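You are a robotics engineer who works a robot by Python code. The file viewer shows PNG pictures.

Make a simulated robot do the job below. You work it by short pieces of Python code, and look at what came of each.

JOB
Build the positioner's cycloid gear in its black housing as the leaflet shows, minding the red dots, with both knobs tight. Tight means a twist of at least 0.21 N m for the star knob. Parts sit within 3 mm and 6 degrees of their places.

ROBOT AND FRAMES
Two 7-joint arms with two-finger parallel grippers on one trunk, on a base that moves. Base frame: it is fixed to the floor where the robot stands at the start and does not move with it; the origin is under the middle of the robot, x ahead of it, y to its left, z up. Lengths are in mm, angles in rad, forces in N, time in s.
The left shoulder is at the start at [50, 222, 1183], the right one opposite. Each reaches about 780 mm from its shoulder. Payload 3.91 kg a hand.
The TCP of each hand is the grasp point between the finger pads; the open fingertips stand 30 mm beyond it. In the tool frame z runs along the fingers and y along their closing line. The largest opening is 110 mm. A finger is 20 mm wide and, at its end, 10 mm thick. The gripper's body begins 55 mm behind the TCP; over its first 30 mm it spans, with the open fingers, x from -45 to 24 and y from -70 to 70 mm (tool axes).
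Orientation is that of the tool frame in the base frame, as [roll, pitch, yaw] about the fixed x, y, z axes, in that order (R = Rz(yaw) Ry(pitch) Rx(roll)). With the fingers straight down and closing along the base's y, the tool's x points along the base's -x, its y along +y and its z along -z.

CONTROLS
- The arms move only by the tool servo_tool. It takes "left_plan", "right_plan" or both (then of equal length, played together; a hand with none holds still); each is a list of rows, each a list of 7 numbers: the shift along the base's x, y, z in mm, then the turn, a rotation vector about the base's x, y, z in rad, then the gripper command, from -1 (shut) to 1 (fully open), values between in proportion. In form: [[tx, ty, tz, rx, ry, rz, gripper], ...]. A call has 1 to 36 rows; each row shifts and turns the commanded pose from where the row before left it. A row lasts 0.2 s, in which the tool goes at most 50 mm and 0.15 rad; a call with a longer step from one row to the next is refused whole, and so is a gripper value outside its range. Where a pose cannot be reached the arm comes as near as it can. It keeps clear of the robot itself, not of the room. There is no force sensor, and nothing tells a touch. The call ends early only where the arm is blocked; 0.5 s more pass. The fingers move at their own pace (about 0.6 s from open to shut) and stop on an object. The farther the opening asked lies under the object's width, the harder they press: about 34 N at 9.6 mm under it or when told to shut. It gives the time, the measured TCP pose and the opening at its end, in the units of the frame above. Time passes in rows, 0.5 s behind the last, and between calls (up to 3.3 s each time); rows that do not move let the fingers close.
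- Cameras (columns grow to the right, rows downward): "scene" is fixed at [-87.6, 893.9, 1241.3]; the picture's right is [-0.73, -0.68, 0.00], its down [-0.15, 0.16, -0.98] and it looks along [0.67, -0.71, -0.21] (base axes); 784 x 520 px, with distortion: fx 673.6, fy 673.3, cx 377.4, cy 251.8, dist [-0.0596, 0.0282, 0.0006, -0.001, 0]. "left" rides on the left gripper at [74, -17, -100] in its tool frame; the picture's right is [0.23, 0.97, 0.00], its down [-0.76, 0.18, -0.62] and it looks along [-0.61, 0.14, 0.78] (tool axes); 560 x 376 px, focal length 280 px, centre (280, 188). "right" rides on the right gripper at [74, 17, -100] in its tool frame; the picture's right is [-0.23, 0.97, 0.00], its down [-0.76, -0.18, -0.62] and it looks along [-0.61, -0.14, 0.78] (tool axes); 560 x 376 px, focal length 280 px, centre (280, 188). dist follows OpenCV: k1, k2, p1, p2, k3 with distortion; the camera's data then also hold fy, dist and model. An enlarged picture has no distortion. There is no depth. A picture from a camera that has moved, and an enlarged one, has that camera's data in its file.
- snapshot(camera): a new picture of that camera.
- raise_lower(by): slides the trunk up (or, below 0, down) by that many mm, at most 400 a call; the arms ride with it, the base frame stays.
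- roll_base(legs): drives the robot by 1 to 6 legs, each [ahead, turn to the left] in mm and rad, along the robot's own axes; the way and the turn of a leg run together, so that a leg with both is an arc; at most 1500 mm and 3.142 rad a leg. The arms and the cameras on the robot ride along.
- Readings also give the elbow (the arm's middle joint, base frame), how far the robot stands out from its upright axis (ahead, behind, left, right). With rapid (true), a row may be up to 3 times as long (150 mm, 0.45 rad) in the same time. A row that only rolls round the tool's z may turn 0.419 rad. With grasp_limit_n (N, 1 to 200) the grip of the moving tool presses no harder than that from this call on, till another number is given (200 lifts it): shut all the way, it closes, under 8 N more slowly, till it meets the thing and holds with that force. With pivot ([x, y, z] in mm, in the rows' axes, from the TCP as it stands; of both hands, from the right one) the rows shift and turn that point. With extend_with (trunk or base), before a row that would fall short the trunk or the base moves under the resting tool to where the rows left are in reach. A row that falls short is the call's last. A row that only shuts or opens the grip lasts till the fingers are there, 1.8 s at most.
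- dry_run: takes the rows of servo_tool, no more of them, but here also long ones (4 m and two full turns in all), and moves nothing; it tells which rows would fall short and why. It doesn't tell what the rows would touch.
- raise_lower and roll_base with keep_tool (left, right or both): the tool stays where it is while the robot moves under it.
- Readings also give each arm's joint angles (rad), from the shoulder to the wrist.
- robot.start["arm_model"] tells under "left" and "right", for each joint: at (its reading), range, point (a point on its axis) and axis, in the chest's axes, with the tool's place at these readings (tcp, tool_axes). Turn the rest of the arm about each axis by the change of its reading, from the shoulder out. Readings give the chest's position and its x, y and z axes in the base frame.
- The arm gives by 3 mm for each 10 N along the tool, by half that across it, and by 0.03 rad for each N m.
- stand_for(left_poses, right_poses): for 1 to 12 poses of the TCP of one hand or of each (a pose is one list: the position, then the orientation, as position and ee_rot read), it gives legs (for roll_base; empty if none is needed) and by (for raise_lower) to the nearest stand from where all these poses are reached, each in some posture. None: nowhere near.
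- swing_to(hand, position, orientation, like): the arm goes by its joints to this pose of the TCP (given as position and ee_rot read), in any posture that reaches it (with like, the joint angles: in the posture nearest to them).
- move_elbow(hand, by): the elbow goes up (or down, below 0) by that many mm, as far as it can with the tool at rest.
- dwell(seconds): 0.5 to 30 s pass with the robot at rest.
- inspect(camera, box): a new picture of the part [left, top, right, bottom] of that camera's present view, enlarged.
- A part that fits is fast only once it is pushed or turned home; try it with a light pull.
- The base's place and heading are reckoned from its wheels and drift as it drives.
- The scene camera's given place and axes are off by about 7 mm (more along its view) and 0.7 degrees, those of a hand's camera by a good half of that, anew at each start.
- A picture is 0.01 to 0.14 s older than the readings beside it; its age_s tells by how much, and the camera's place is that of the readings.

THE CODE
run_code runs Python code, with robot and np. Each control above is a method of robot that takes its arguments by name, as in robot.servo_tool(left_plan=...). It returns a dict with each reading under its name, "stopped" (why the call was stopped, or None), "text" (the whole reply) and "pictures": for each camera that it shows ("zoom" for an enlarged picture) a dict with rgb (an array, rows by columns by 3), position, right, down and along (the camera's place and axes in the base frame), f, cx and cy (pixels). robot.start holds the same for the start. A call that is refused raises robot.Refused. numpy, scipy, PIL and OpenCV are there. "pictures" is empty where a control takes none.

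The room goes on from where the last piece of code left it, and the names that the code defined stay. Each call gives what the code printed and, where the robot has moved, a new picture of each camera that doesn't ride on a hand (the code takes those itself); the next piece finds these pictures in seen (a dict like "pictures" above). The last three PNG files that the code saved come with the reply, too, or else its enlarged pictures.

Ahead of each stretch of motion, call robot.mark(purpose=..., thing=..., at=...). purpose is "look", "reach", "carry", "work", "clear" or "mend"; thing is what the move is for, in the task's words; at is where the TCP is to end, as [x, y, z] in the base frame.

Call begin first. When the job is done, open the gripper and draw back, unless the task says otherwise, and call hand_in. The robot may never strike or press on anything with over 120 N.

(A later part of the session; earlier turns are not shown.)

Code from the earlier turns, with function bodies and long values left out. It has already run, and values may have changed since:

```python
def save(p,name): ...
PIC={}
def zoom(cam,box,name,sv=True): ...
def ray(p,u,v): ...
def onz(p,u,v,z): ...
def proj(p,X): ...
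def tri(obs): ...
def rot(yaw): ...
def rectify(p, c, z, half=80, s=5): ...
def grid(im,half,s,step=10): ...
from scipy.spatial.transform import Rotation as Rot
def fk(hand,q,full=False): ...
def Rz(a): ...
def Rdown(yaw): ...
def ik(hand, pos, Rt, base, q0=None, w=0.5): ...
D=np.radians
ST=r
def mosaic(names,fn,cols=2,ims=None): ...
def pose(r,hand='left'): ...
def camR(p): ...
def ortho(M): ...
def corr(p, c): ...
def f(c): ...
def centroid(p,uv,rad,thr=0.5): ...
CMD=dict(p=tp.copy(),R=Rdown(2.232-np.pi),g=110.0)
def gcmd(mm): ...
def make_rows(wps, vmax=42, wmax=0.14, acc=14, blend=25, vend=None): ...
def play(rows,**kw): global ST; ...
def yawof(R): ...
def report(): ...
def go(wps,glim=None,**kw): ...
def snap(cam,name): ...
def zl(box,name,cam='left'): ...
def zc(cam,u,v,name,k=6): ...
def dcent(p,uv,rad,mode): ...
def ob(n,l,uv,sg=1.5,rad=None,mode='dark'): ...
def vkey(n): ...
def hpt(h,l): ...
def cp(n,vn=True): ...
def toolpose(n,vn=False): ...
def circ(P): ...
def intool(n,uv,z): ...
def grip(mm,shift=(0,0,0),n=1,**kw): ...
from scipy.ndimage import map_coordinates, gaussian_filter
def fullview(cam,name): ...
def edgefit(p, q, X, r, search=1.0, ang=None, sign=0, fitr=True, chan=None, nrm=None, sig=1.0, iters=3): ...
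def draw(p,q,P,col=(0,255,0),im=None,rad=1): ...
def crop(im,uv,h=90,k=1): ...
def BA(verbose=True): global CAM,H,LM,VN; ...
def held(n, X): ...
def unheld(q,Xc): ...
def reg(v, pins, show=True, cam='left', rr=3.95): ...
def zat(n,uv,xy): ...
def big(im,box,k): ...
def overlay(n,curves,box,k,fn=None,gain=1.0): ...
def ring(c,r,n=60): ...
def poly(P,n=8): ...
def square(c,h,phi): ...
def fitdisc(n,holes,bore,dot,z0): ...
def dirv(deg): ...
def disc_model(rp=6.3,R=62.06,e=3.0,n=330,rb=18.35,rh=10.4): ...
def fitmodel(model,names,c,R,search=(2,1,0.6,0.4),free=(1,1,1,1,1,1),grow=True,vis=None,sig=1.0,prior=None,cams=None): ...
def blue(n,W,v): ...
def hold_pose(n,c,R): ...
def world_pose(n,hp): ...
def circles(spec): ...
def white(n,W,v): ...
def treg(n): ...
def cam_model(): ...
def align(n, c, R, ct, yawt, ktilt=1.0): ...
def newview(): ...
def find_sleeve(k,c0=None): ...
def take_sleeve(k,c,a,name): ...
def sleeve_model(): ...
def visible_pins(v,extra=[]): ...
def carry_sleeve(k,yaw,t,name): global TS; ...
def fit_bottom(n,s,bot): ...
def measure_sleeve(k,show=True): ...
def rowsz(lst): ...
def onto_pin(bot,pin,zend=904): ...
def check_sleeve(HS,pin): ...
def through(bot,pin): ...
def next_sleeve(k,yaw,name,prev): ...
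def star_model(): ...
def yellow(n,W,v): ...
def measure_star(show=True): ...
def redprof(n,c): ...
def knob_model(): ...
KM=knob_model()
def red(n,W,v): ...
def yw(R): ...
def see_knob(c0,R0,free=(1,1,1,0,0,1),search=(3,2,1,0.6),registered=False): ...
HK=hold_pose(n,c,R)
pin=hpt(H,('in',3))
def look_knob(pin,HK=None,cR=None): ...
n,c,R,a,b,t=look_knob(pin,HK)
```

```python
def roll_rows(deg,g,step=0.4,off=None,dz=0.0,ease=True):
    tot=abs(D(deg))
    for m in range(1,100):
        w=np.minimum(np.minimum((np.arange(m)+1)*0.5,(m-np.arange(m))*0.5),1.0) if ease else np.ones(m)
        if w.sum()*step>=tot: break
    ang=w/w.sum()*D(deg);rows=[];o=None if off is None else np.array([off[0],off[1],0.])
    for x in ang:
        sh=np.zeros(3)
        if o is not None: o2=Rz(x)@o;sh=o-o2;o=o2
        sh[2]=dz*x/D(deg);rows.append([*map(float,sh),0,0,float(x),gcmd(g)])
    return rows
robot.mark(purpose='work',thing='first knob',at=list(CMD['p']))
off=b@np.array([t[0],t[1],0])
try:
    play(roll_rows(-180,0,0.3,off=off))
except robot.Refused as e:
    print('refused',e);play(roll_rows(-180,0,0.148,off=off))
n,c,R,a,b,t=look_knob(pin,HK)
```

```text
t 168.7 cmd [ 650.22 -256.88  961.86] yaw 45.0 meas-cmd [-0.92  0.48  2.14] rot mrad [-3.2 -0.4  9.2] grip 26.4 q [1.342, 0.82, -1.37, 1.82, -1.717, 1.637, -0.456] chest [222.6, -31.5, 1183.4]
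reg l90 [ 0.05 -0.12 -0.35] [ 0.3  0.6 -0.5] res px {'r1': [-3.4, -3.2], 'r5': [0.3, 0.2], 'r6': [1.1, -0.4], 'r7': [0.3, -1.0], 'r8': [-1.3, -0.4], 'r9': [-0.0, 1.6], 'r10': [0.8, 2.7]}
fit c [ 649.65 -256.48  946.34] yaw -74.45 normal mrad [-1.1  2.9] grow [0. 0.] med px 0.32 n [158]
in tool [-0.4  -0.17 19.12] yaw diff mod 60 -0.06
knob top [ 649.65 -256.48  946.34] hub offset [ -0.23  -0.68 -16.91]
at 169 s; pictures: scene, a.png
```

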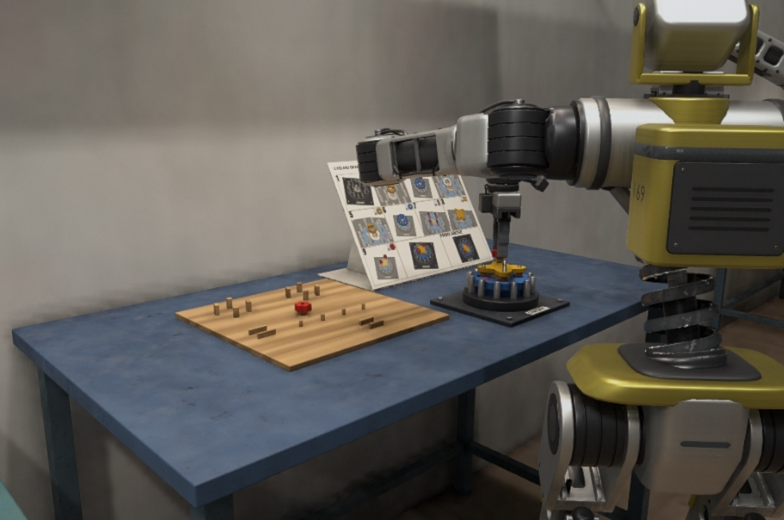

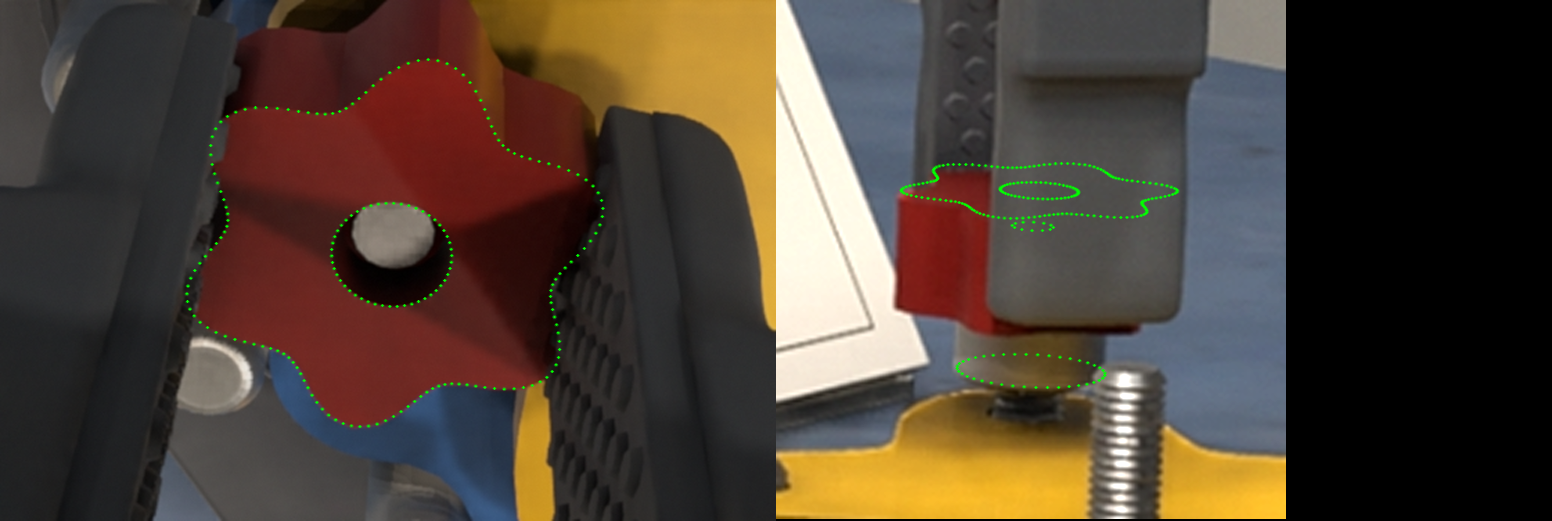

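```python
def knob_z(pin,s=None,zg=945):
    # height of the knob from the scene camera: lower edge of the red head against the model
    if s is None: s='sz%d'%len(PIC);zc('scene',500,258,s)
    a_=gaussian_filter(np.asarray(PIC[s]['rgb']).astype(float),(0.7,0.7,0));q=cp(s);u0,v0=proj(q,np.r_[pin[:2],zg-13])
    g=(a_[...,0]-a_[...,1])/(a_[...,0]+a_[...,1]+10);out=[]
    for du in range(-42,43,2):
        col=g[int(v0)-25:int(v0)+45,int(u0)+du];idx=np.where(col>0.35)[0]
        if len(idx) and idx.max()<len(col)-2:
            k=idx.max();out.append((du+int(u0)+.5,int(v0)-25+k+.5+(col[k]-0.35)/(col[k]-col[k+1])))
    return s,np.array(out)
def fit_knob_z(pin,yaw,s=None,zg=945):
    s,pts=knob_z(pin,s,zg);q=cp(s);P=KM[0][:150]@Rz(D(yaw)).T
    def f(x):
        uv=proj(q,P+np.r_[pin[:2],x[0]-13]);uv[:,0]+=x[1];i0,i1=uv[:,0].argmin(),uv[:,0].argmax()
        m=np.array([uv[np.abs(uv[:,0]-u)<1.6,1].max() if (np.abs(uv[:,0]-u)<1.6).any() else 0 for u in pts[:,0]]);return m-pts[:,1]
    z=zg
    for i in range(3): r=f([z,0.7]);z+=np.median(r)/(q['f']/1380*0.97)
    return z
print('before turning',fit_knob_z(pin,105.15,'s88'),'after 180',fit_knob_z(pin,-74.45,'s90'))
off=b@np.array([-0.5,0,0])
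play(roll_rows(-120,0,0.38,off=off))
n,c,R,a,b,t=look_knob(pin,HK)
print('z',fit_knob_z(pin,yw(R),'s'+vkey(n)[1:]))
```

```text
before turning 946.7319960986782 after 180 946.1147184640547
t 170.4 cmd [ 650.43 -256.04  961.86] yaw -75.0 meas-cmd [-0.13  1.94  2.44] rot mrad [-2.3  1.  10.4] grip 26.4 q [1.41, 0.834, -1.452, 1.827, -1.676, 1.593, -2.543] chest [224.5, -31.7, 1181.6]
reg l92 [-0.24  0.09  0.24] [-0.  -0.3  0.4] res px {'r0': [4.4, -1.0], 'r1': [-1.8, 3.9], 'r7': [-0.5, -1.2], 'r8': [0.5, 0.3]}
fit c [ 649.58 -256.11  945.11] yaw 165.77 normal mrad [-1.8  1.3] grow [0. 0.] med px 0.23 n [184]
in tool [-0.75 -0.09 19.64] yaw diff mod 60 -0.1
knob top [ 649.58 -256.11  945.11] hub offset [ -0.28  -0.28 -18.14]
z 945.4836271957731
at 170 s; pictures: scene, a.png
```

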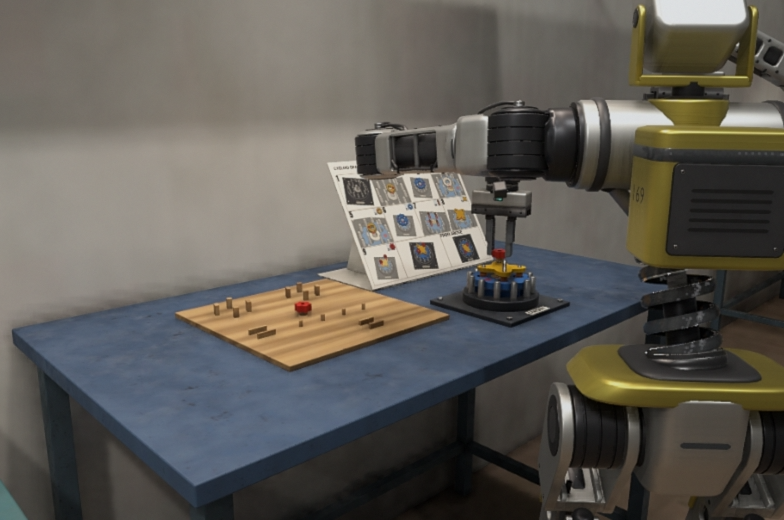

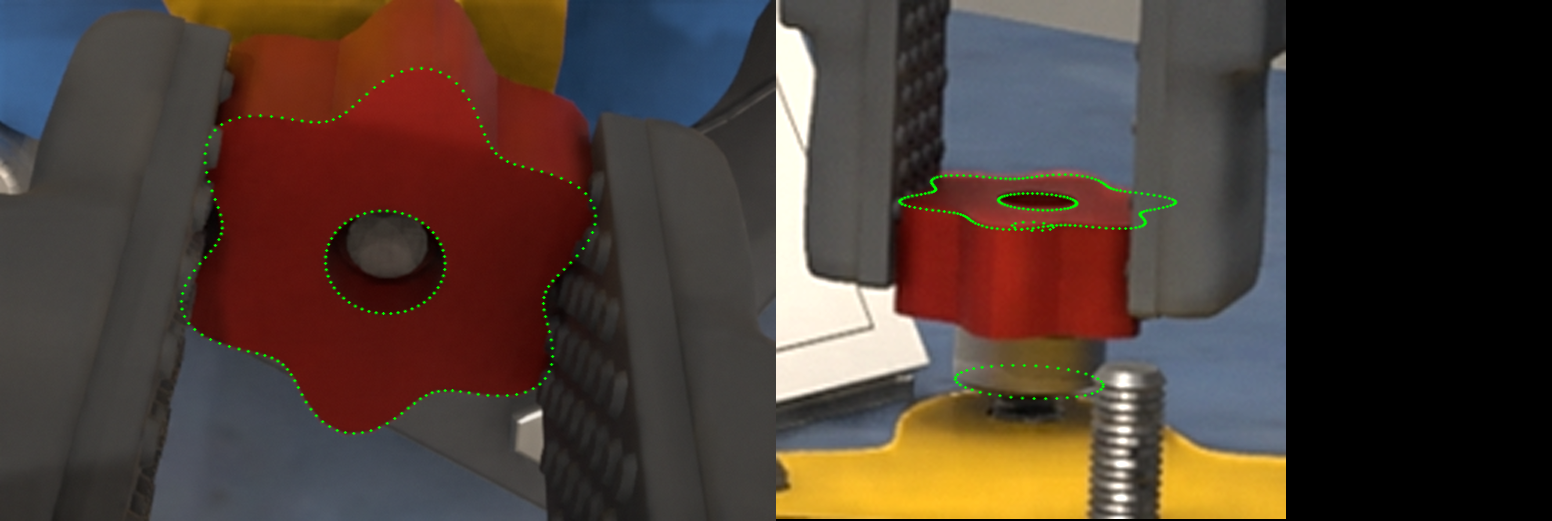

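```python
def rewind(pin,c,R,deg=300,shift=(0,0,0)):
    rows=[[0,0,0,0,0,0,gcmd(42)],[*map(float,shift),0,0,0,gcmd(42)]][: 2 if np.any(shift) else 1]+roll_rows(deg,42,0.41)
    play(rows)
    v=newview();n,c,R,a,b,t=see_knob(c,R,search=(3,2,1,0.6))
    return n,c,R,a,b,t
def regrip(b,t,R,F=20):
    dy=-((yawof(b)-yw(R)+30)%60-30);sh=b@np.array([t[0],t[1],0]);sh[2]=0
    rows=[]
    if np.linalg.norm(sh)>0.7 or abs(dy)>3: rows.append([float(sh[0]),float(sh[1]),0,0,0,float(D(dy)) if abs(dy)>3 else 0,gcmd(42)])
    play(rows+[[0,0,0,0,0,0,-1]],grasp_limit_n=F)
cK=np.r_[pin[:2],945.5]
n,c,R,a,b,t=rewind(pin,cK,R)
save(PIC[n],'b.png')
```

```text
t 174.0 cmd [ 650.43 -256.04  961.86] yaw -135.0 meas-cmd [-0.73 -0.06  0.94] rot mrad [0.4 4.7 6.6] grip 42.4 q [1.229, 0.803, -1.227, 1.824, -1.773, 1.716, 2.667] chest [223.3, -31.4, 1182.9]
fit c [ 648.87 -256.52  945.56] yaw 165.8 normal mrad [-1.8  1.3] grow [0. 0.] med px 0.25 n [197]
in tool [ 1.11  1.13 17.95] yaw diff mod 60 -0.49
at 174 s; pictures: scene, b.png
```

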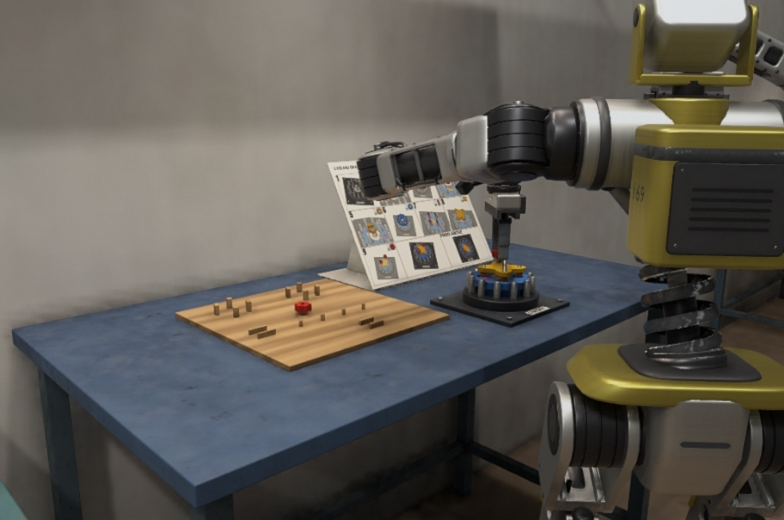

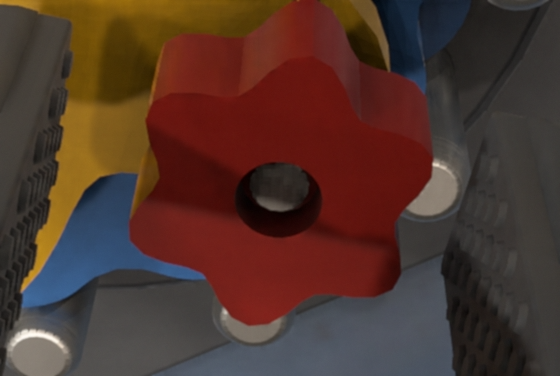

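```python
def stroke(pin,deg,step=0.4,dz=True):
    n,c0,R0,a,b,t=see_knob(c,R,search=(2.5,1.5,1,0.6));hk=hold_pose(n,c0,R0)
    play(roll_rows(-deg,0,step,off=b@np.array([t[0],0,0]),dz=-1.5*deg/360 if dz else 0))
    v=newview();n,c1,R1,a,b,t=see_knob(*world_pose(v,hk),search=(2.5,1.5,1,0.6))
    s='s'+vkey(n)[1:];zc('scene',500,258,s);z=fit_knob_z(pin,yw(R1),s,c1[2]);print('knob top z (scene)',round(z,2));u=proj(cp(s),pin).astype(int)
    i2=np.clip(big(np.asarray(PIC[s]['rgb']),(u[0]-85,u[1]-55,u[0]+85,u[1]+118),3)*1.4,0,255).astype(np.uint8)
    mosaic(None,'a.png',2,[overlay(n,[KM[0]@R1.T+c1],(0,0,560,376),1.385),i2])
    return n,c1,R1,a,b,t
regrip(b,t,R)
n,c,R,a,b,t=stroke(pin,300)
```

```text
t 175.0 cmd [ 652.02 -256.05  961.86] yaw -135.0 meas-cmd [-1.92  1.15  0.24] rot mrad [-1.7  4.   3.6] grip 26.4 q [1.229, 0.805, -1.227, 1.819, -1.775, 1.712, 2.66] chest [223.1, -31.2, 1182.9]
fit c [ 650.12 -255.07  945.05] yaw 165.29 normal mrad [-1.8  1.4] grow [0. 0.] med px 0.27 n [160]
in tool [-0.16 -0.1  17.4 ] yaw diff mod 60 -0.15
t 178.4 cmd [ 651.87 -256.01  960.61] yaw -75.0 meas-cmd [-2.07  1.71  0.79] rot mrad [-4.3  0.5  1.4] grip 25.9 q [1.379, 0.831, -1.433, 1.824, -1.7, 1.595, -2.555] chest [224.0, -31.2, 1185.1]
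fit c [ 649.71 -255.8   945.73] yaw -134.7 normal mrad [-2.7 -0.5] grow [0. 0.] med px 0.3 n [180]
in tool [-0.06 -0.11 17.26] yaw diff mod 60 -0.19
knob top z (scene) 944.4
at 178 s; pictures: scene, a.png
```

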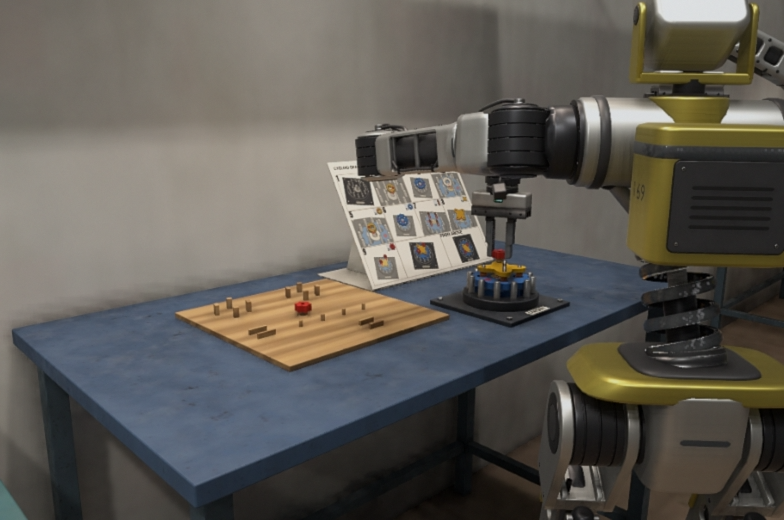

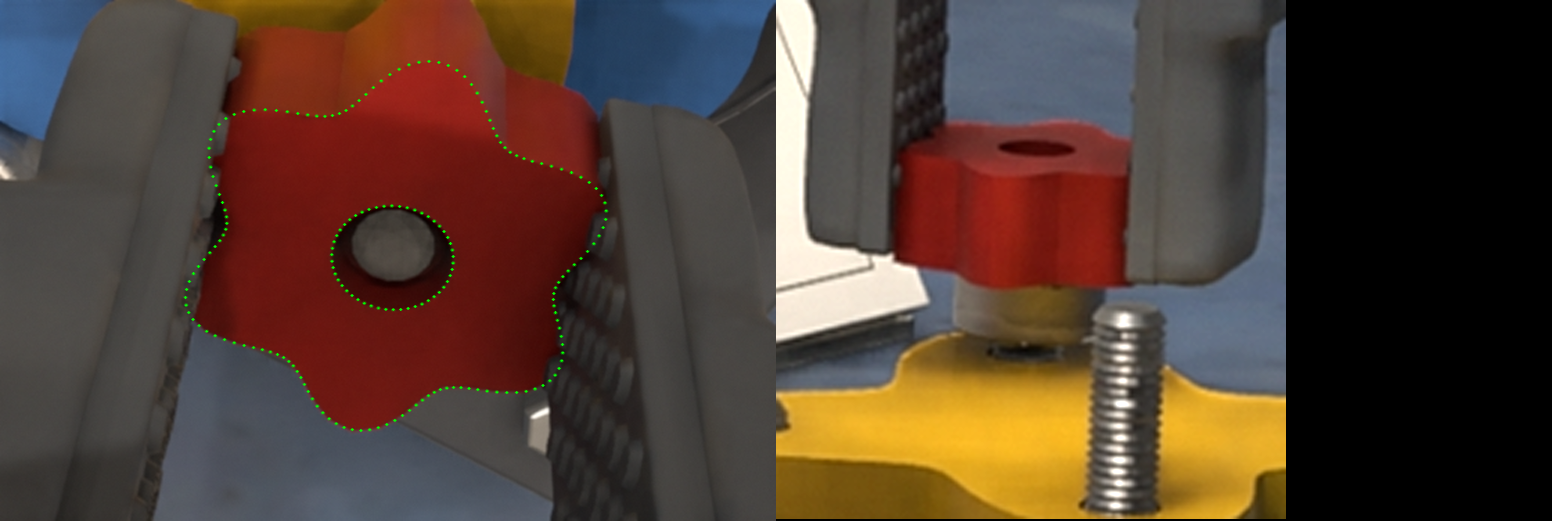

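```python
n,c,R,a,b,t=rewind(pin,np.r_[pin[:2],944.4],R)
regrip(b,t,R)
n,c,R,a,b,t=stroke(pin,300)
```

```text
t 182.1 cmd [ 651.87 -256.01  960.61] yaw -135.0 meas-cmd [-3.47  2.51 -0.41] rot mrad [-1.8 -0.4 11.6] grip 42.1 q [1.236, 0.81, -1.246, 1.831, -1.775, 1.7, 2.676] chest [223.8, -32.0, 1183.9]
fit c [ 651.14 -255.84  943.99] yaw -134.66 normal mrad [-2.7 -0.5] grow [0. 0.] med px 0.23 n [196]
in tool [ 0.41  1.93 17.19] yaw diff mod 60 0.25
t 183.1 cmd [ 653.53 -257.08  960.61] yaw -135.0 meas-cmd [-4.23  1.28  0.39] rot mrad [2.5 5.4 6.6] grip 26.3 q [1.237, 0.801, -1.246, 1.812, -1.77, 1.703, 2.662] chest [223.6, -31.6, 1183.8]
fit c [ 649.7  -255.51  944.69] yaw -134.78 normal mrad [-2.7 -0.5] grow [0. 0.] med px 0.23 n [164]
in tool [ 0.69 -0.16 16.9 ] yaw diff mod 60 0.1
t 186.5 cmd [ 654.2  -257.25  959.36] yaw -75.0 meas-cmd [-4.2   0.85  1.34] rot mrad [ 3.6 -1.7  4.4] grip 26.2 q [1.398, 0.827, -1.457, 1.813, -1.686, 1.588, -2.555] chest [223.1, -31.0, 1182.2]
fit c [ 650.22 -255.98  942.67] yaw -74.72 normal mrad [ -7.1 -11.1] grow [0. 0.] med px 0.28 n [175]
in tool [ 0.89 -0.17 16.57] yaw diff mod 60 -0.09
knob top z (scene) 943.4
at 186 s; pictures: scene, a.png
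```

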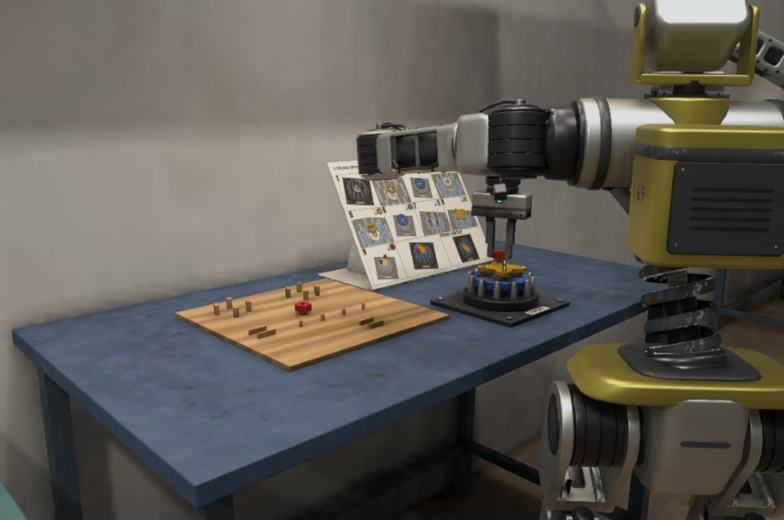

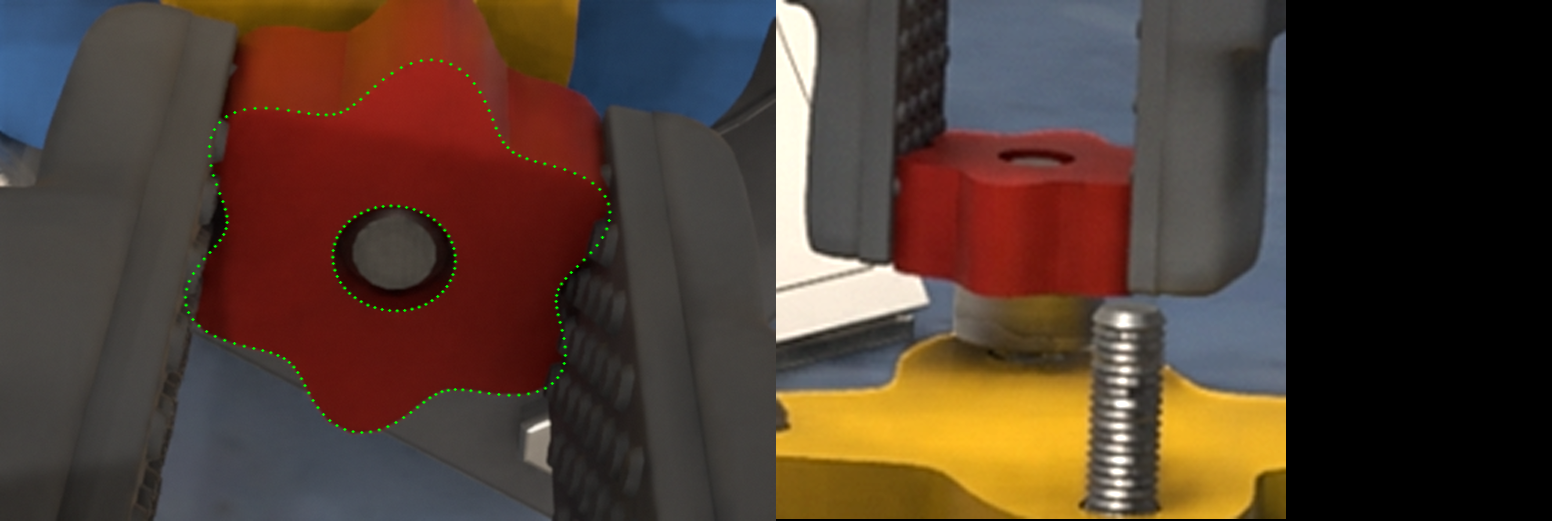

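```python
n,c,R,a,b,t=rewind(pin,np.r_[pin[:2],943.4],Rz(D(yw(R))))
regrip(b,t,R)
n,c,R,a,b,t=stroke(pin,300,dz=False)
```

```text
t 190.2 cmd [ 654.2  -257.25  959.36] yaw -135.0 meas-cmd [-1.6   1.65  0.14] rot mrad [-4.7  3.8  6.6] grip 42.2 q [1.222, 0.801, -1.225, 1.81, -1.785, 1.707, 2.655] chest [223.8, -30.1, 1182.1]
fit c [ 648.99 -256.38  943.09] yaw -74.95 normal mrad [0. 0.] grow [0. 0.] med px 0.25 n [200]
in tool [-0.36 -2.74 15.95] yaw diff mod 60 0.28
t 191.2 cmd [ 651.99 -255.58  959.36] yaw -135.0 meas-cmd [-1.49  0.08  1.34] rot mrad [-4.7  3.8  4.6] grip 26.1 q [1.22, 0.806, -1.225, 1.822, -1.784, 1.707, 2.66] chest [223.8, -30.2, 1182.1]
fit c [ 650.39 -255.61  943.69] yaw -74.95 normal mrad [0. 0.] grow [0. 0.] med px 0.22 n [155]
in tool [-0.16 -0.08 16.3 ] yaw diff mod 60 0.15
t 194.6 cmd [ 651.84 -255.54  959.36] yaw -75.0 meas-cmd [-2.14 -0.56 -0.96] rot mrad [-2.3  1.   5.4] grip 26.1 q [1.386, 0.831, -1.452, 1.822, -1.696, 1.583, -2.552] chest [222.8, -30.3, 1185.3]
fit c [ 649.43 -254.69  942.58] yaw -14.7 normal mrad [ 1.1 -5. ] grow [0. 0.] med px 0.22 n [180]
in tool [ 0.04 -0.14 16.03] yaw diff mod 60 -0.04
knob top z (scene) 942.35
at 195 s; pictures: scene, a.png
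```

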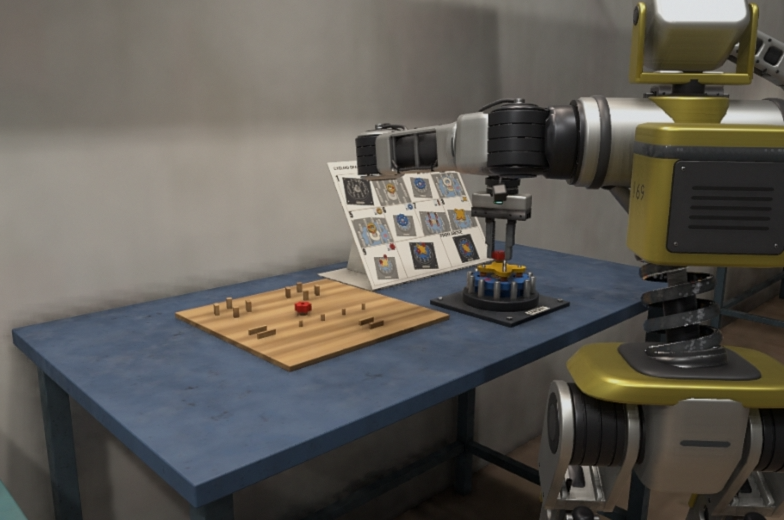

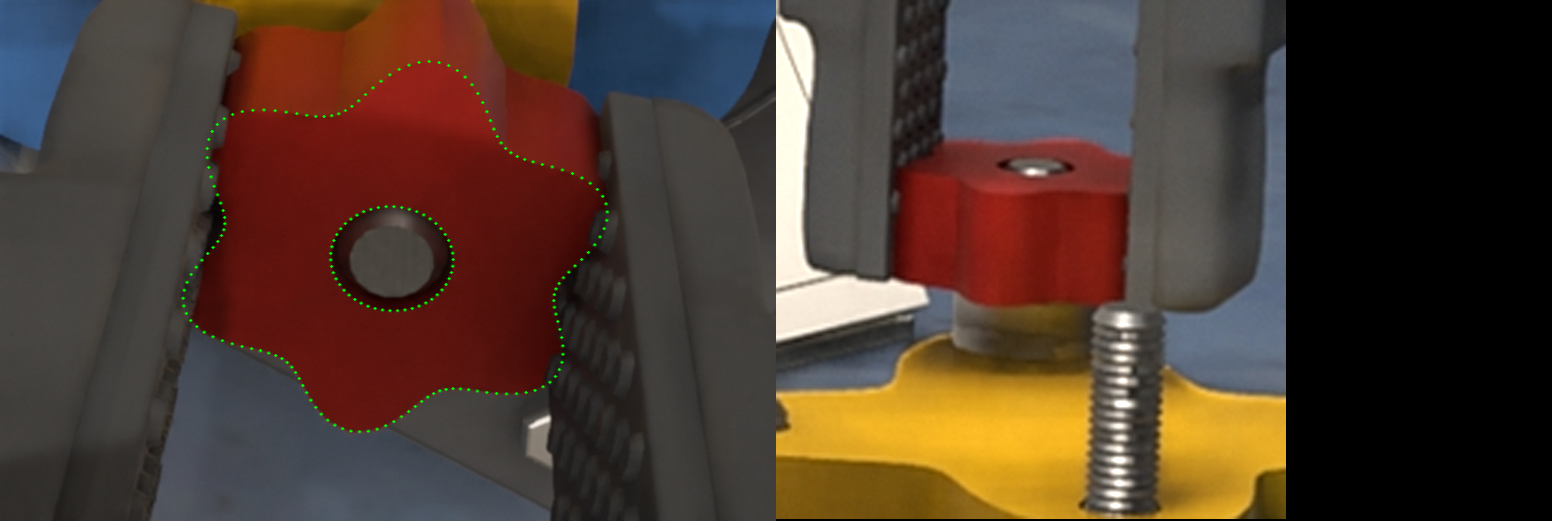

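```python
n,c,R,a,b,t=rewind(pin,np.r_[pin[:2],942.35],Rz(D(yw(R))),shift=(0,0,1.5))
regrip(b,t,R)
n,c,R,a,b,t=stroke(pin,140,step=0.35,dz=False)
```

```text
t 198.4 cmd [ 651.84 -255.54  960.86] yaw -135.0 meas-cmd [-2.04  0.34  1.14] rot mrad [-0.3 -0.3  8.6] grip 42.3 q [1.225, 0.806, -1.236, 1.822, -1.782, 1.703, 2.667] chest [223.1, -30.9, 1185.4]
fit c [ 650.2  -255.27  943.16] yaw -14.52 normal mrad [0. 0.] grow [0. 0.] med px 0.26 n [196]
in tool [-0.36  0.36 19.58] yaw diff mod 60 0.06
t 199.3 cmd [ 651.84 -255.54  960.86] yaw -135.0 meas-cmd [-1.64  0.14  1.14] rot mrad [-1.1 -1.1  3.6] grip 26.3 q [1.225, 0.806, -1.237, 1.82, -1.784, 1.703, 2.663] chest [223.1, -30.8, 1185.4]
fit c [ 650.11 -255.25  943.08] yaw -14.99 normal mrad [0. 0.] grow [0. 0.] med px 0.23 n [162]
in tool [-0.57 -0.08 19.58] yaw diff mod 60 0.33
t 201.3 cmd [ 651.39 -256.52  960.86] yaw 85.0 meas-cmd [-1.29 -0.58  1.34] rot mrad [-1.  -0.5  4.1] grip 26.3 q [1.323, 0.819, -1.36, 1.817, -1.728, 1.639, 0.234] chest [222.6, -30.0, 1183.8]
fit c [ 650.16 -256.21  941.38] yaw -154.93 normal mrad [-1.6  0.6] grow [0. 0.] med px 0.32 n [174]
in tool [-0.29 -0.16 19.11] yaw diff mod 60 0.27
knob top z (scene) 941.83
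at 201 s; pictures: scene, a.png
```

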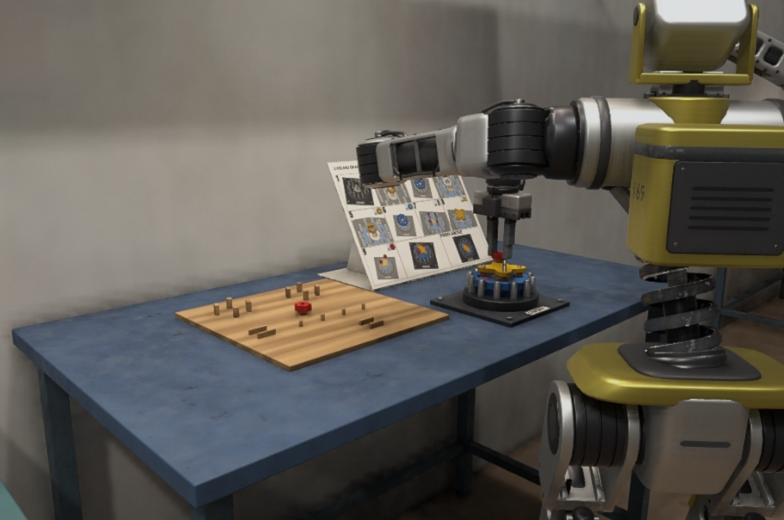

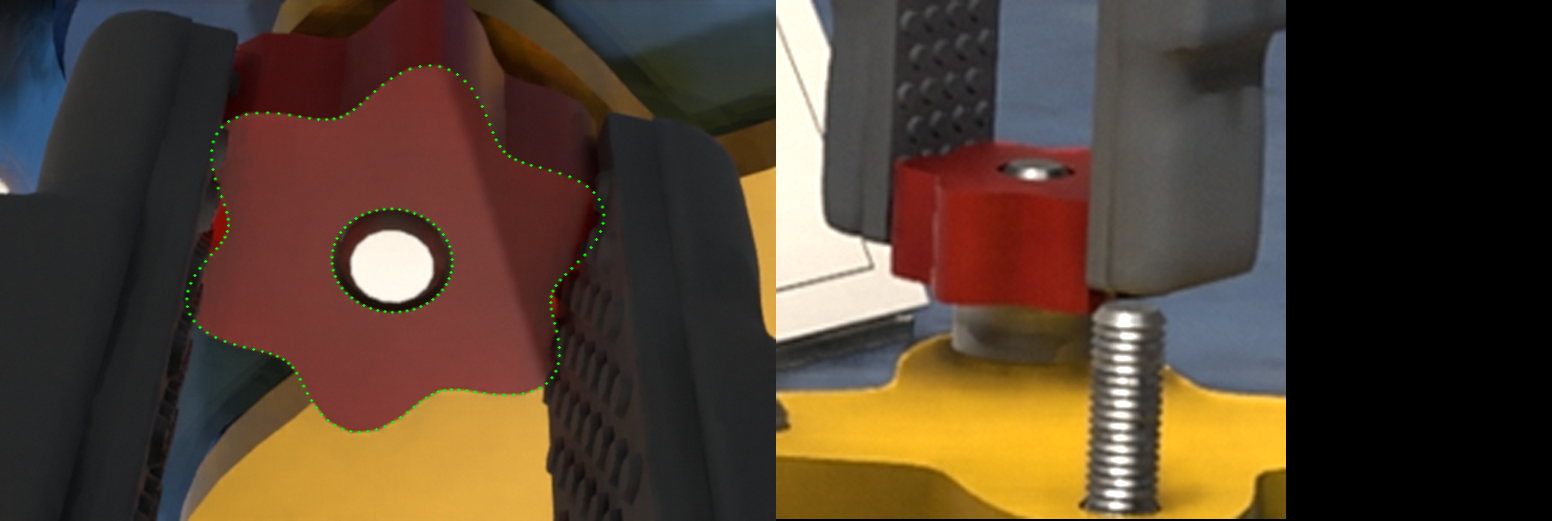

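```python
def lagcheck(hk):
    v=newview();n,c1,R1,a,b,t=see_knob(*world_pose(v,hk),search=(3,2,1,0.6))
    d=(yawof(b)-yw(R1)+30)%60-30;e=Rot.from_matrix(b@CMD['R'].T).as_rotvec()[2]*1000
    print('  knob lag in pads deg',round(-d,2),'wrist lag mrad',round(e,1),'grip',ST['left_grip_width'])
    return n,c1,R1,a,b,t,-d,e
HKK=hold_pose(n,c,R)
for i in range(5):
    play(roll_rows(-30,0,0.27,ease=False))
    n,c,R,a,b,t,lag,e=lagcheck(HKK)
    if lag>0.6 or e>14 or ST['left_grip_width']>26.9: break
s='s'+vkey(n)[1:];zc('scene',500,258,s);print(fit_knob_z(pin,yw(R),s,941.7));u=proj(cp(s),pin).astype(int)
i2=np.clip(big(np.asarray(PIC[s]['rgb']),(u[0]-85,u[1]-55,u[0]+85,u[1]+118),3)*1.4,0,255).astype(np.uint8)
mosaic(None,'a.png',2,[overlay(n,[KM[0]@R.T+c],(0,0,560,376),1.385),i2])
```

```text
t 202.1 cmd [ 651.39 -256.52  960.86] yaw 55.0 meas-cmd [-1.79 -0.38  1.24] rot mrad [-0.5  1.1  2.7] grip 26.3 q [1.333, 0.82, -1.374, 1.82, -1.721, 1.63, -0.288] chest [222.8, -30.0, 1183.7]
fit c [ 650.28 -256.36  942.23] yaw 174.91 normal mrad [-1.6  3. ] grow [0. 0.] med px 0.27 n [167]
in tool [-0.31 -0.15 19.16] yaw diff mod 60 0.27
  knob lag in pads deg -0.27 wrist lag mrad 3.2 grip 26.3
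t 202.8 cmd [ 651.39 -256.52  960.86] yaw 25.0 meas-cmd [-2.09  1.02  0.54] rot mrad [-0.3  2.1  3.3] grip 26.3 q [1.344, 0.824, -1.388, 1.82, -1.716, 1.623, -0.81] chest [222.4, -30.0, 1183.7]
fit c [ 650.42 -256.82  941.25] yaw 144.89 normal mrad [-0.7  3.7] grow [0. 0.] med px 0.26 n [155]
in tool [-0.43 -0.14 19.38] yaw diff mod 60 0.23
  knob lag in pads deg -0.23 wrist lag mrad 2.2 grip 26.3
t 203.5 cmd [ 651.39 -256.52  960.86] yaw -5.0 meas-cmd [-2.19 -0.08 -0.06] rot mrad [-0.4  2.   2.7] grip 26.3 q [1.353, 0.824, -1.401, 1.819, -1.71, 1.616, -1.333] chest [223.4, -29.8, 1184.5]
fit c [ 650.17 -256.1   941.89] yaw 114.94 normal mrad [0.6 2.5] grow [0. 0.] med px 0.26 n [164]
in tool [-0.44 -0.1  19.39] yaw diff mod 60 0.27
  knob lag in pads deg -0.27 wrist lag mrad 3.7 grip 26.3
t 204.2 cmd [ 651.39 -256.52  960.86] yaw -35.0 meas-cmd [-1.99  0.32 -0.16] rot mrad [ 1.   4.2 14.3] grip 26.3 q [1.384, 0.827, -1.438, 1.82, -1.691, 1.597, -1.845] chest [222.7, -30.2, 1182.8]
fit c [ 648.82 -255.98  942.3 ] yaw 85.7 normal mrad [3.2 0.6] grow [0. 0.] med px 0.22 n [150]
in tool [-0.42 -0.13 19.44] yaw diff mod 60 0.06
  knob lag in pads deg -0.06 wrist lag mrad 13.3 grip 26.3
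t 205.1 cmd [ 651.39 -256.52  960.86] yaw -65.0 meas-cmd [-1.59 -0.38 -0.86] rot mrad [-2.5 -4.1 23.9] grip 28.4 q [1.393, 0.827, -1.447, 1.822, -1.695, 1.592, -2.358] chest [223.2, -30.4, 1182.9]
fit c [ 650.24 -255.91  941.43] yaw 67.28 normal mrad [-3.6  1.8] grow [0. 0.] med px 0.29 n [172]
in tool [ 1.03 -0.07 19.83] yaw diff mod 60 -11.1
  knob lag in pads deg 11.1 wrist lag mrad 20.7 grip 28.4
941.5130322998942
at 205 s; pictures: scene, a.png
```

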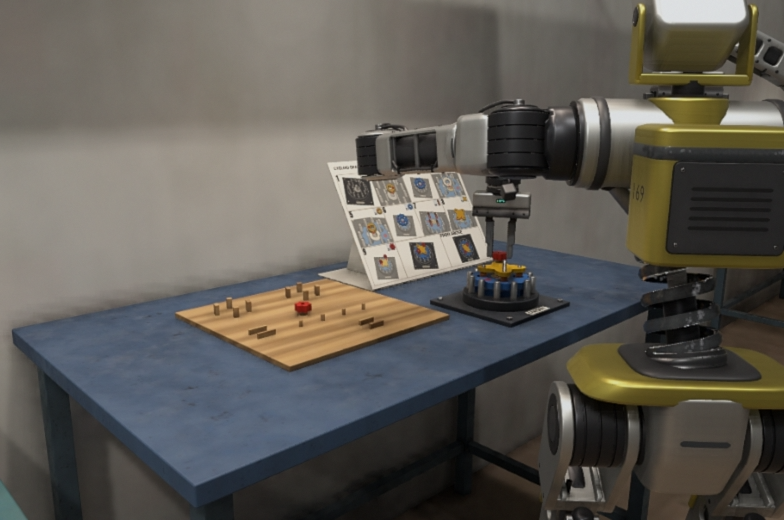

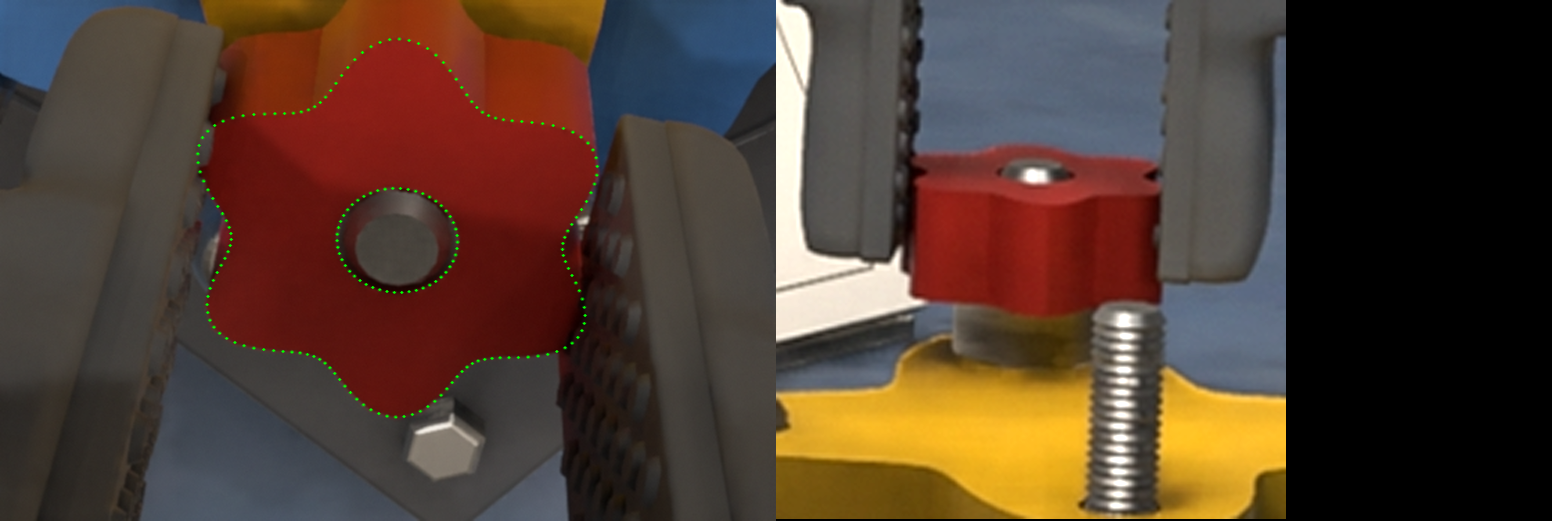

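```python
zc('scene',303,308,'s_k2',6);q=cp('s_k2')
print(proj(q,[847,100,871]))
X=edgefit(PIC['s_k2'],q,onz(q,*dcent(PIC['s_k2'],proj(q,[847,100,871]),(24,10),'dark'),871.1),4.37,1.5,sign=1,fitr=False)[0];print(X)
best=None
for y0 in (0,20,40):
    c2_,R2_=fitmodel(KM,['s_k2'],X,Rz(D(y0)),search=(3,2,1.5),vis=red,grow=False,free=(1,1,0,0,0,1))
K2,RK2=c2_,R2_
overlay('s_k2',[KM[0]@RK2.T+K2],(312,190,472,330),4,'a.png')
```

```text
[395.6110801  237.15265995]
[847.25801463  99.85896171 871.1       ]
fit c [847.05 100.01 871.1 ] yaw -18.39 normal mrad [0. 0.] grow [0. 0.] med px 0.18 n [173]
fit c [847.03 100.03 871.1 ] yaw 41.64 normal mrad [0. 0.] grow [0. 0.] med px 0.2 n [173]
fit c [847.05 100.01 871.1 ] yaw 41.59 normal mrad [0. 0.] grow [0. 0.] med px 0.18 n [173]
at 205 s; pictures: a.png
```

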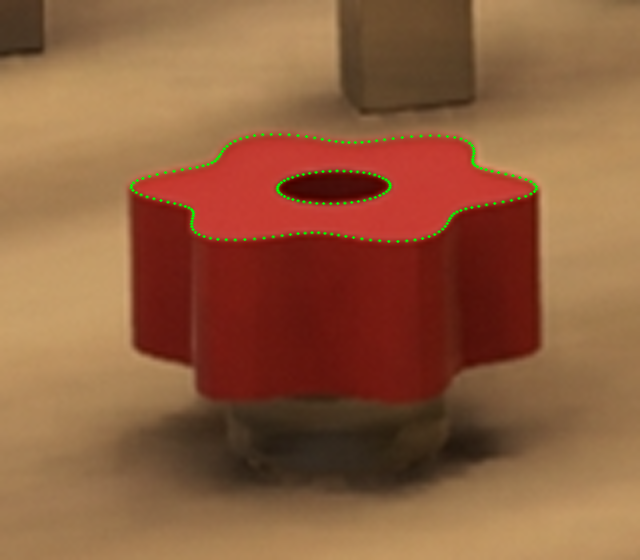

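```python
robot.mark(purpose='clear',thing='first knob',at=list(CMD['p']+[0,0,50]))
grip(43)
CMD['p']=CMD['p']+[-1.5,0,0];p0=CMD['p'].copy();gK=np.r_[K2[:2],0]
robot.mark(purpose='reach',thing='second knob',at=list(gK+[0,0,915]))
rows=make_rows([(np.r_[p0[:2],1008],-63,43),((750,-75,1000),20,44),(gK+[0,0,965],101.6,44),(gK+[0,0,915],101.6,44)],blend=24,vend=7)
print(len(rows),robot.dry_run(left_plan=rows)['text'])
play(rows)
n,c,R,a,b,t=see_knob(K2,RK2)
zc('scene',500,275,'s_after1');mosaic(None,'a.png',2,[overlay(n,[KM[0]@R.T+c],(0,0,560,376),1.385),PIC['s_after1']['rgb']])
print(fit_knob_z(hpt(H,('in',3)),67.3,'s_after1',941.5))
```

```text
t 205.7 cmd [ 651.39 -256.52  960.86] yaw -65.0 meas-cmd [-2.59  0.72  2.24] rot mrad [-3.4 -2.2  4.9] grip 43.4 q [1.395, 0.827, -1.447, 1.826, -1.693, 1.593, -2.372] chest [222.8, -30.3, 1182.9]
26 every row is in reach
t 211.4 cmd [847.05 100.01 915.  ] yaw 101.6 meas-cmd [0.35 0.79 0.6 ] rot mrad [0.9 0.8 4.3] grip 43.4 q [1.297, 1.775, -1.614, 1.646, -1.538, 1.257, -0.588] chest [223.5, -29.6, 1185.3]
fit c [847.25  99.64 872.35] yaw 41.69 normal mrad [0. 0.] grow [0. 0.] med px 0.23 n [200]
in tool [ 1.14  0.59 43.91] yaw diff mod 60 0.18
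941.6416323450205
at 211 s; pictures: scene, a.png
```

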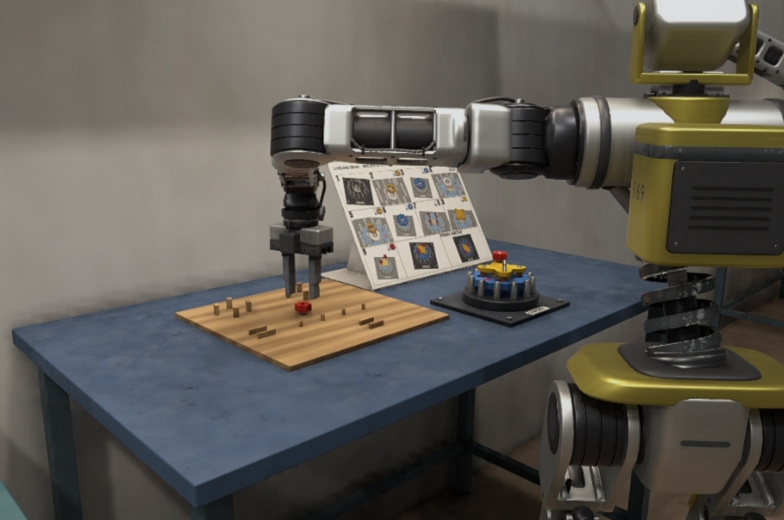

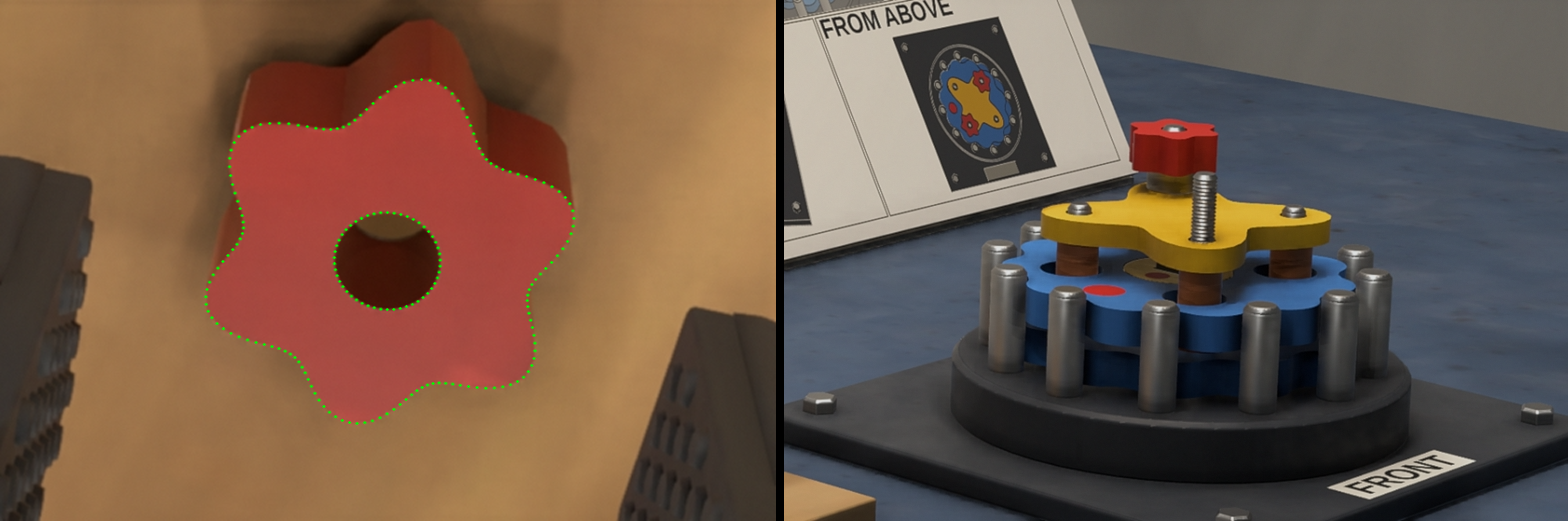

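```python
tgt=CMD['p']+(c+[0,0,19.8])-a
robot.mark(purpose='reach',thing='second knob',at=list(tgt))
go([(tgt+[0,0,12],101.5,42),(tgt,101.5,40)],vmax=12,acc=8,vend=4,blend=6)
n,c,R,a,b,t=see_knob(c,R)
sh=b@np.array([t[0],t[1],0]) if np.hypot(t[0],t[1])>0.6 else (0,0,0)
if 17.5<t[2]<22 and np.hypot(t[0],t[1])<3.5:
    grip(0,shift=sh,grasp_limit_n=20)
    n,c,R,a,b,t=see_knob(c,R);HK=hold_pose(n,c,R)
save(PIC[n],'a.png')
```

```text
t 212.5 cmd [846.72  98.81 890.89] yaw 101.5 meas-cmd [0.48 1.29 0.31] rot mrad [2.6 2.2 6.1] grip 40.6 q [1.258, 1.747, -1.662, 1.625, -1.536, 1.175, -0.585] chest [223.5, -29.5, 1185.3]
fit c [848.52  99.41 871.93] yaw 41.79 normal mrad [0. 0.] grow [0. 0.] med px 0.24 n [200]
in tool [ 1.15 -0.54 19.52] yaw diff mod 60 0.2
t 214.0 cmd [847.48  97.8  890.89] yaw 101.5 meas-cmd [1.72 1.6  1.21] rot mrad [2.6 2.2 6.1] grip 26.4 q [1.258, 1.744, -1.66, 1.621, -1.534, 1.175, -0.585] chest [223.5, -29.6, 1185.3]
fit c [847.32  99.76 871.14] yaw 41.71 normal mrad [0. 0.] grow [0. 0.] med px 0.25 n [166]
in tool [ 0.28 -0.13 19.37] yaw diff mod 60 0.2
at 214 s; pictures: scene, a.png
```

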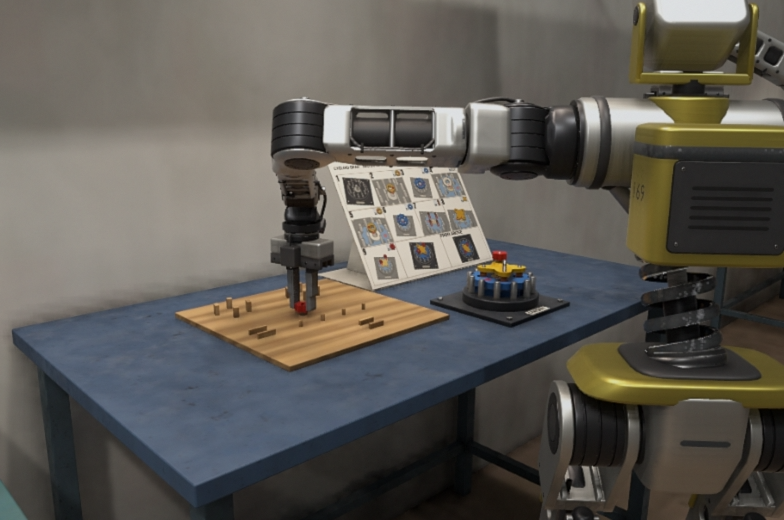

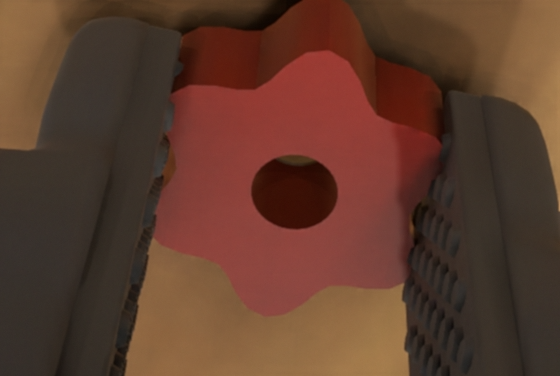

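```python
pin=hpt(H,('in',1));Rt=Rdown(D(215));tgt=pin-Rt@[t[0],t[1],t[2]+21]+[0,0,4]
robot.mark(purpose='carry',thing='second knob',at=list(tgt+[0,0,-21]))
p0=CMD['p'].copy()
rows=make_rows([(p0+[0,0,65],104),(p0*0.7+tgt*0.3+[0,0,85],140),(tgt+[0,0,26],215),(tgt,215)],blend=24,vend=6)
print(len(rows),robot.dry_run(left_plan=rows)['text'])
play(rows)
n,c,R,a,b,t=look_knob(pin,HK)
```

```text
20 every row is in reach
t 218.4 cmd [ 603.87 -201.9   986.62] yaw -145.0 meas-cmd [-0.47  0.9   0.58] rot mrad [-4.1 -0.4 10.1] grip 26.1 q [1.389, 0.951, -1.388, 2.131, -1.642, 1.655, 2.698] chest [223.5, -29.6, 1185.2]
reg l127 [-1.52 -0.66 -0.5 ] [ 0.2 -0.6  0.6] res px {'r0': [0.3, 0.2], 'r1': [0.6, -0.3], 'r3': [-0.4, -0.3], 'r4': [0.6, -0.0], 'r9': [-1.2, 0.0], 'r11': [-0.5, 0.4]}
fit c [ 603.69 -201.44  967.3 ] yaw 155.33 normal mrad [-0.7 -1.3] grow [0. 0.] med px 0.29 n [141]
in tool [ 0.05 -0.08 19.85] yaw diff mod 60 0.19
knob top [ 603.69 -201.44  967.3 ] hub offset [-0.32  0.22  4.05]
at 218 s; pictures: scene, a.png
```

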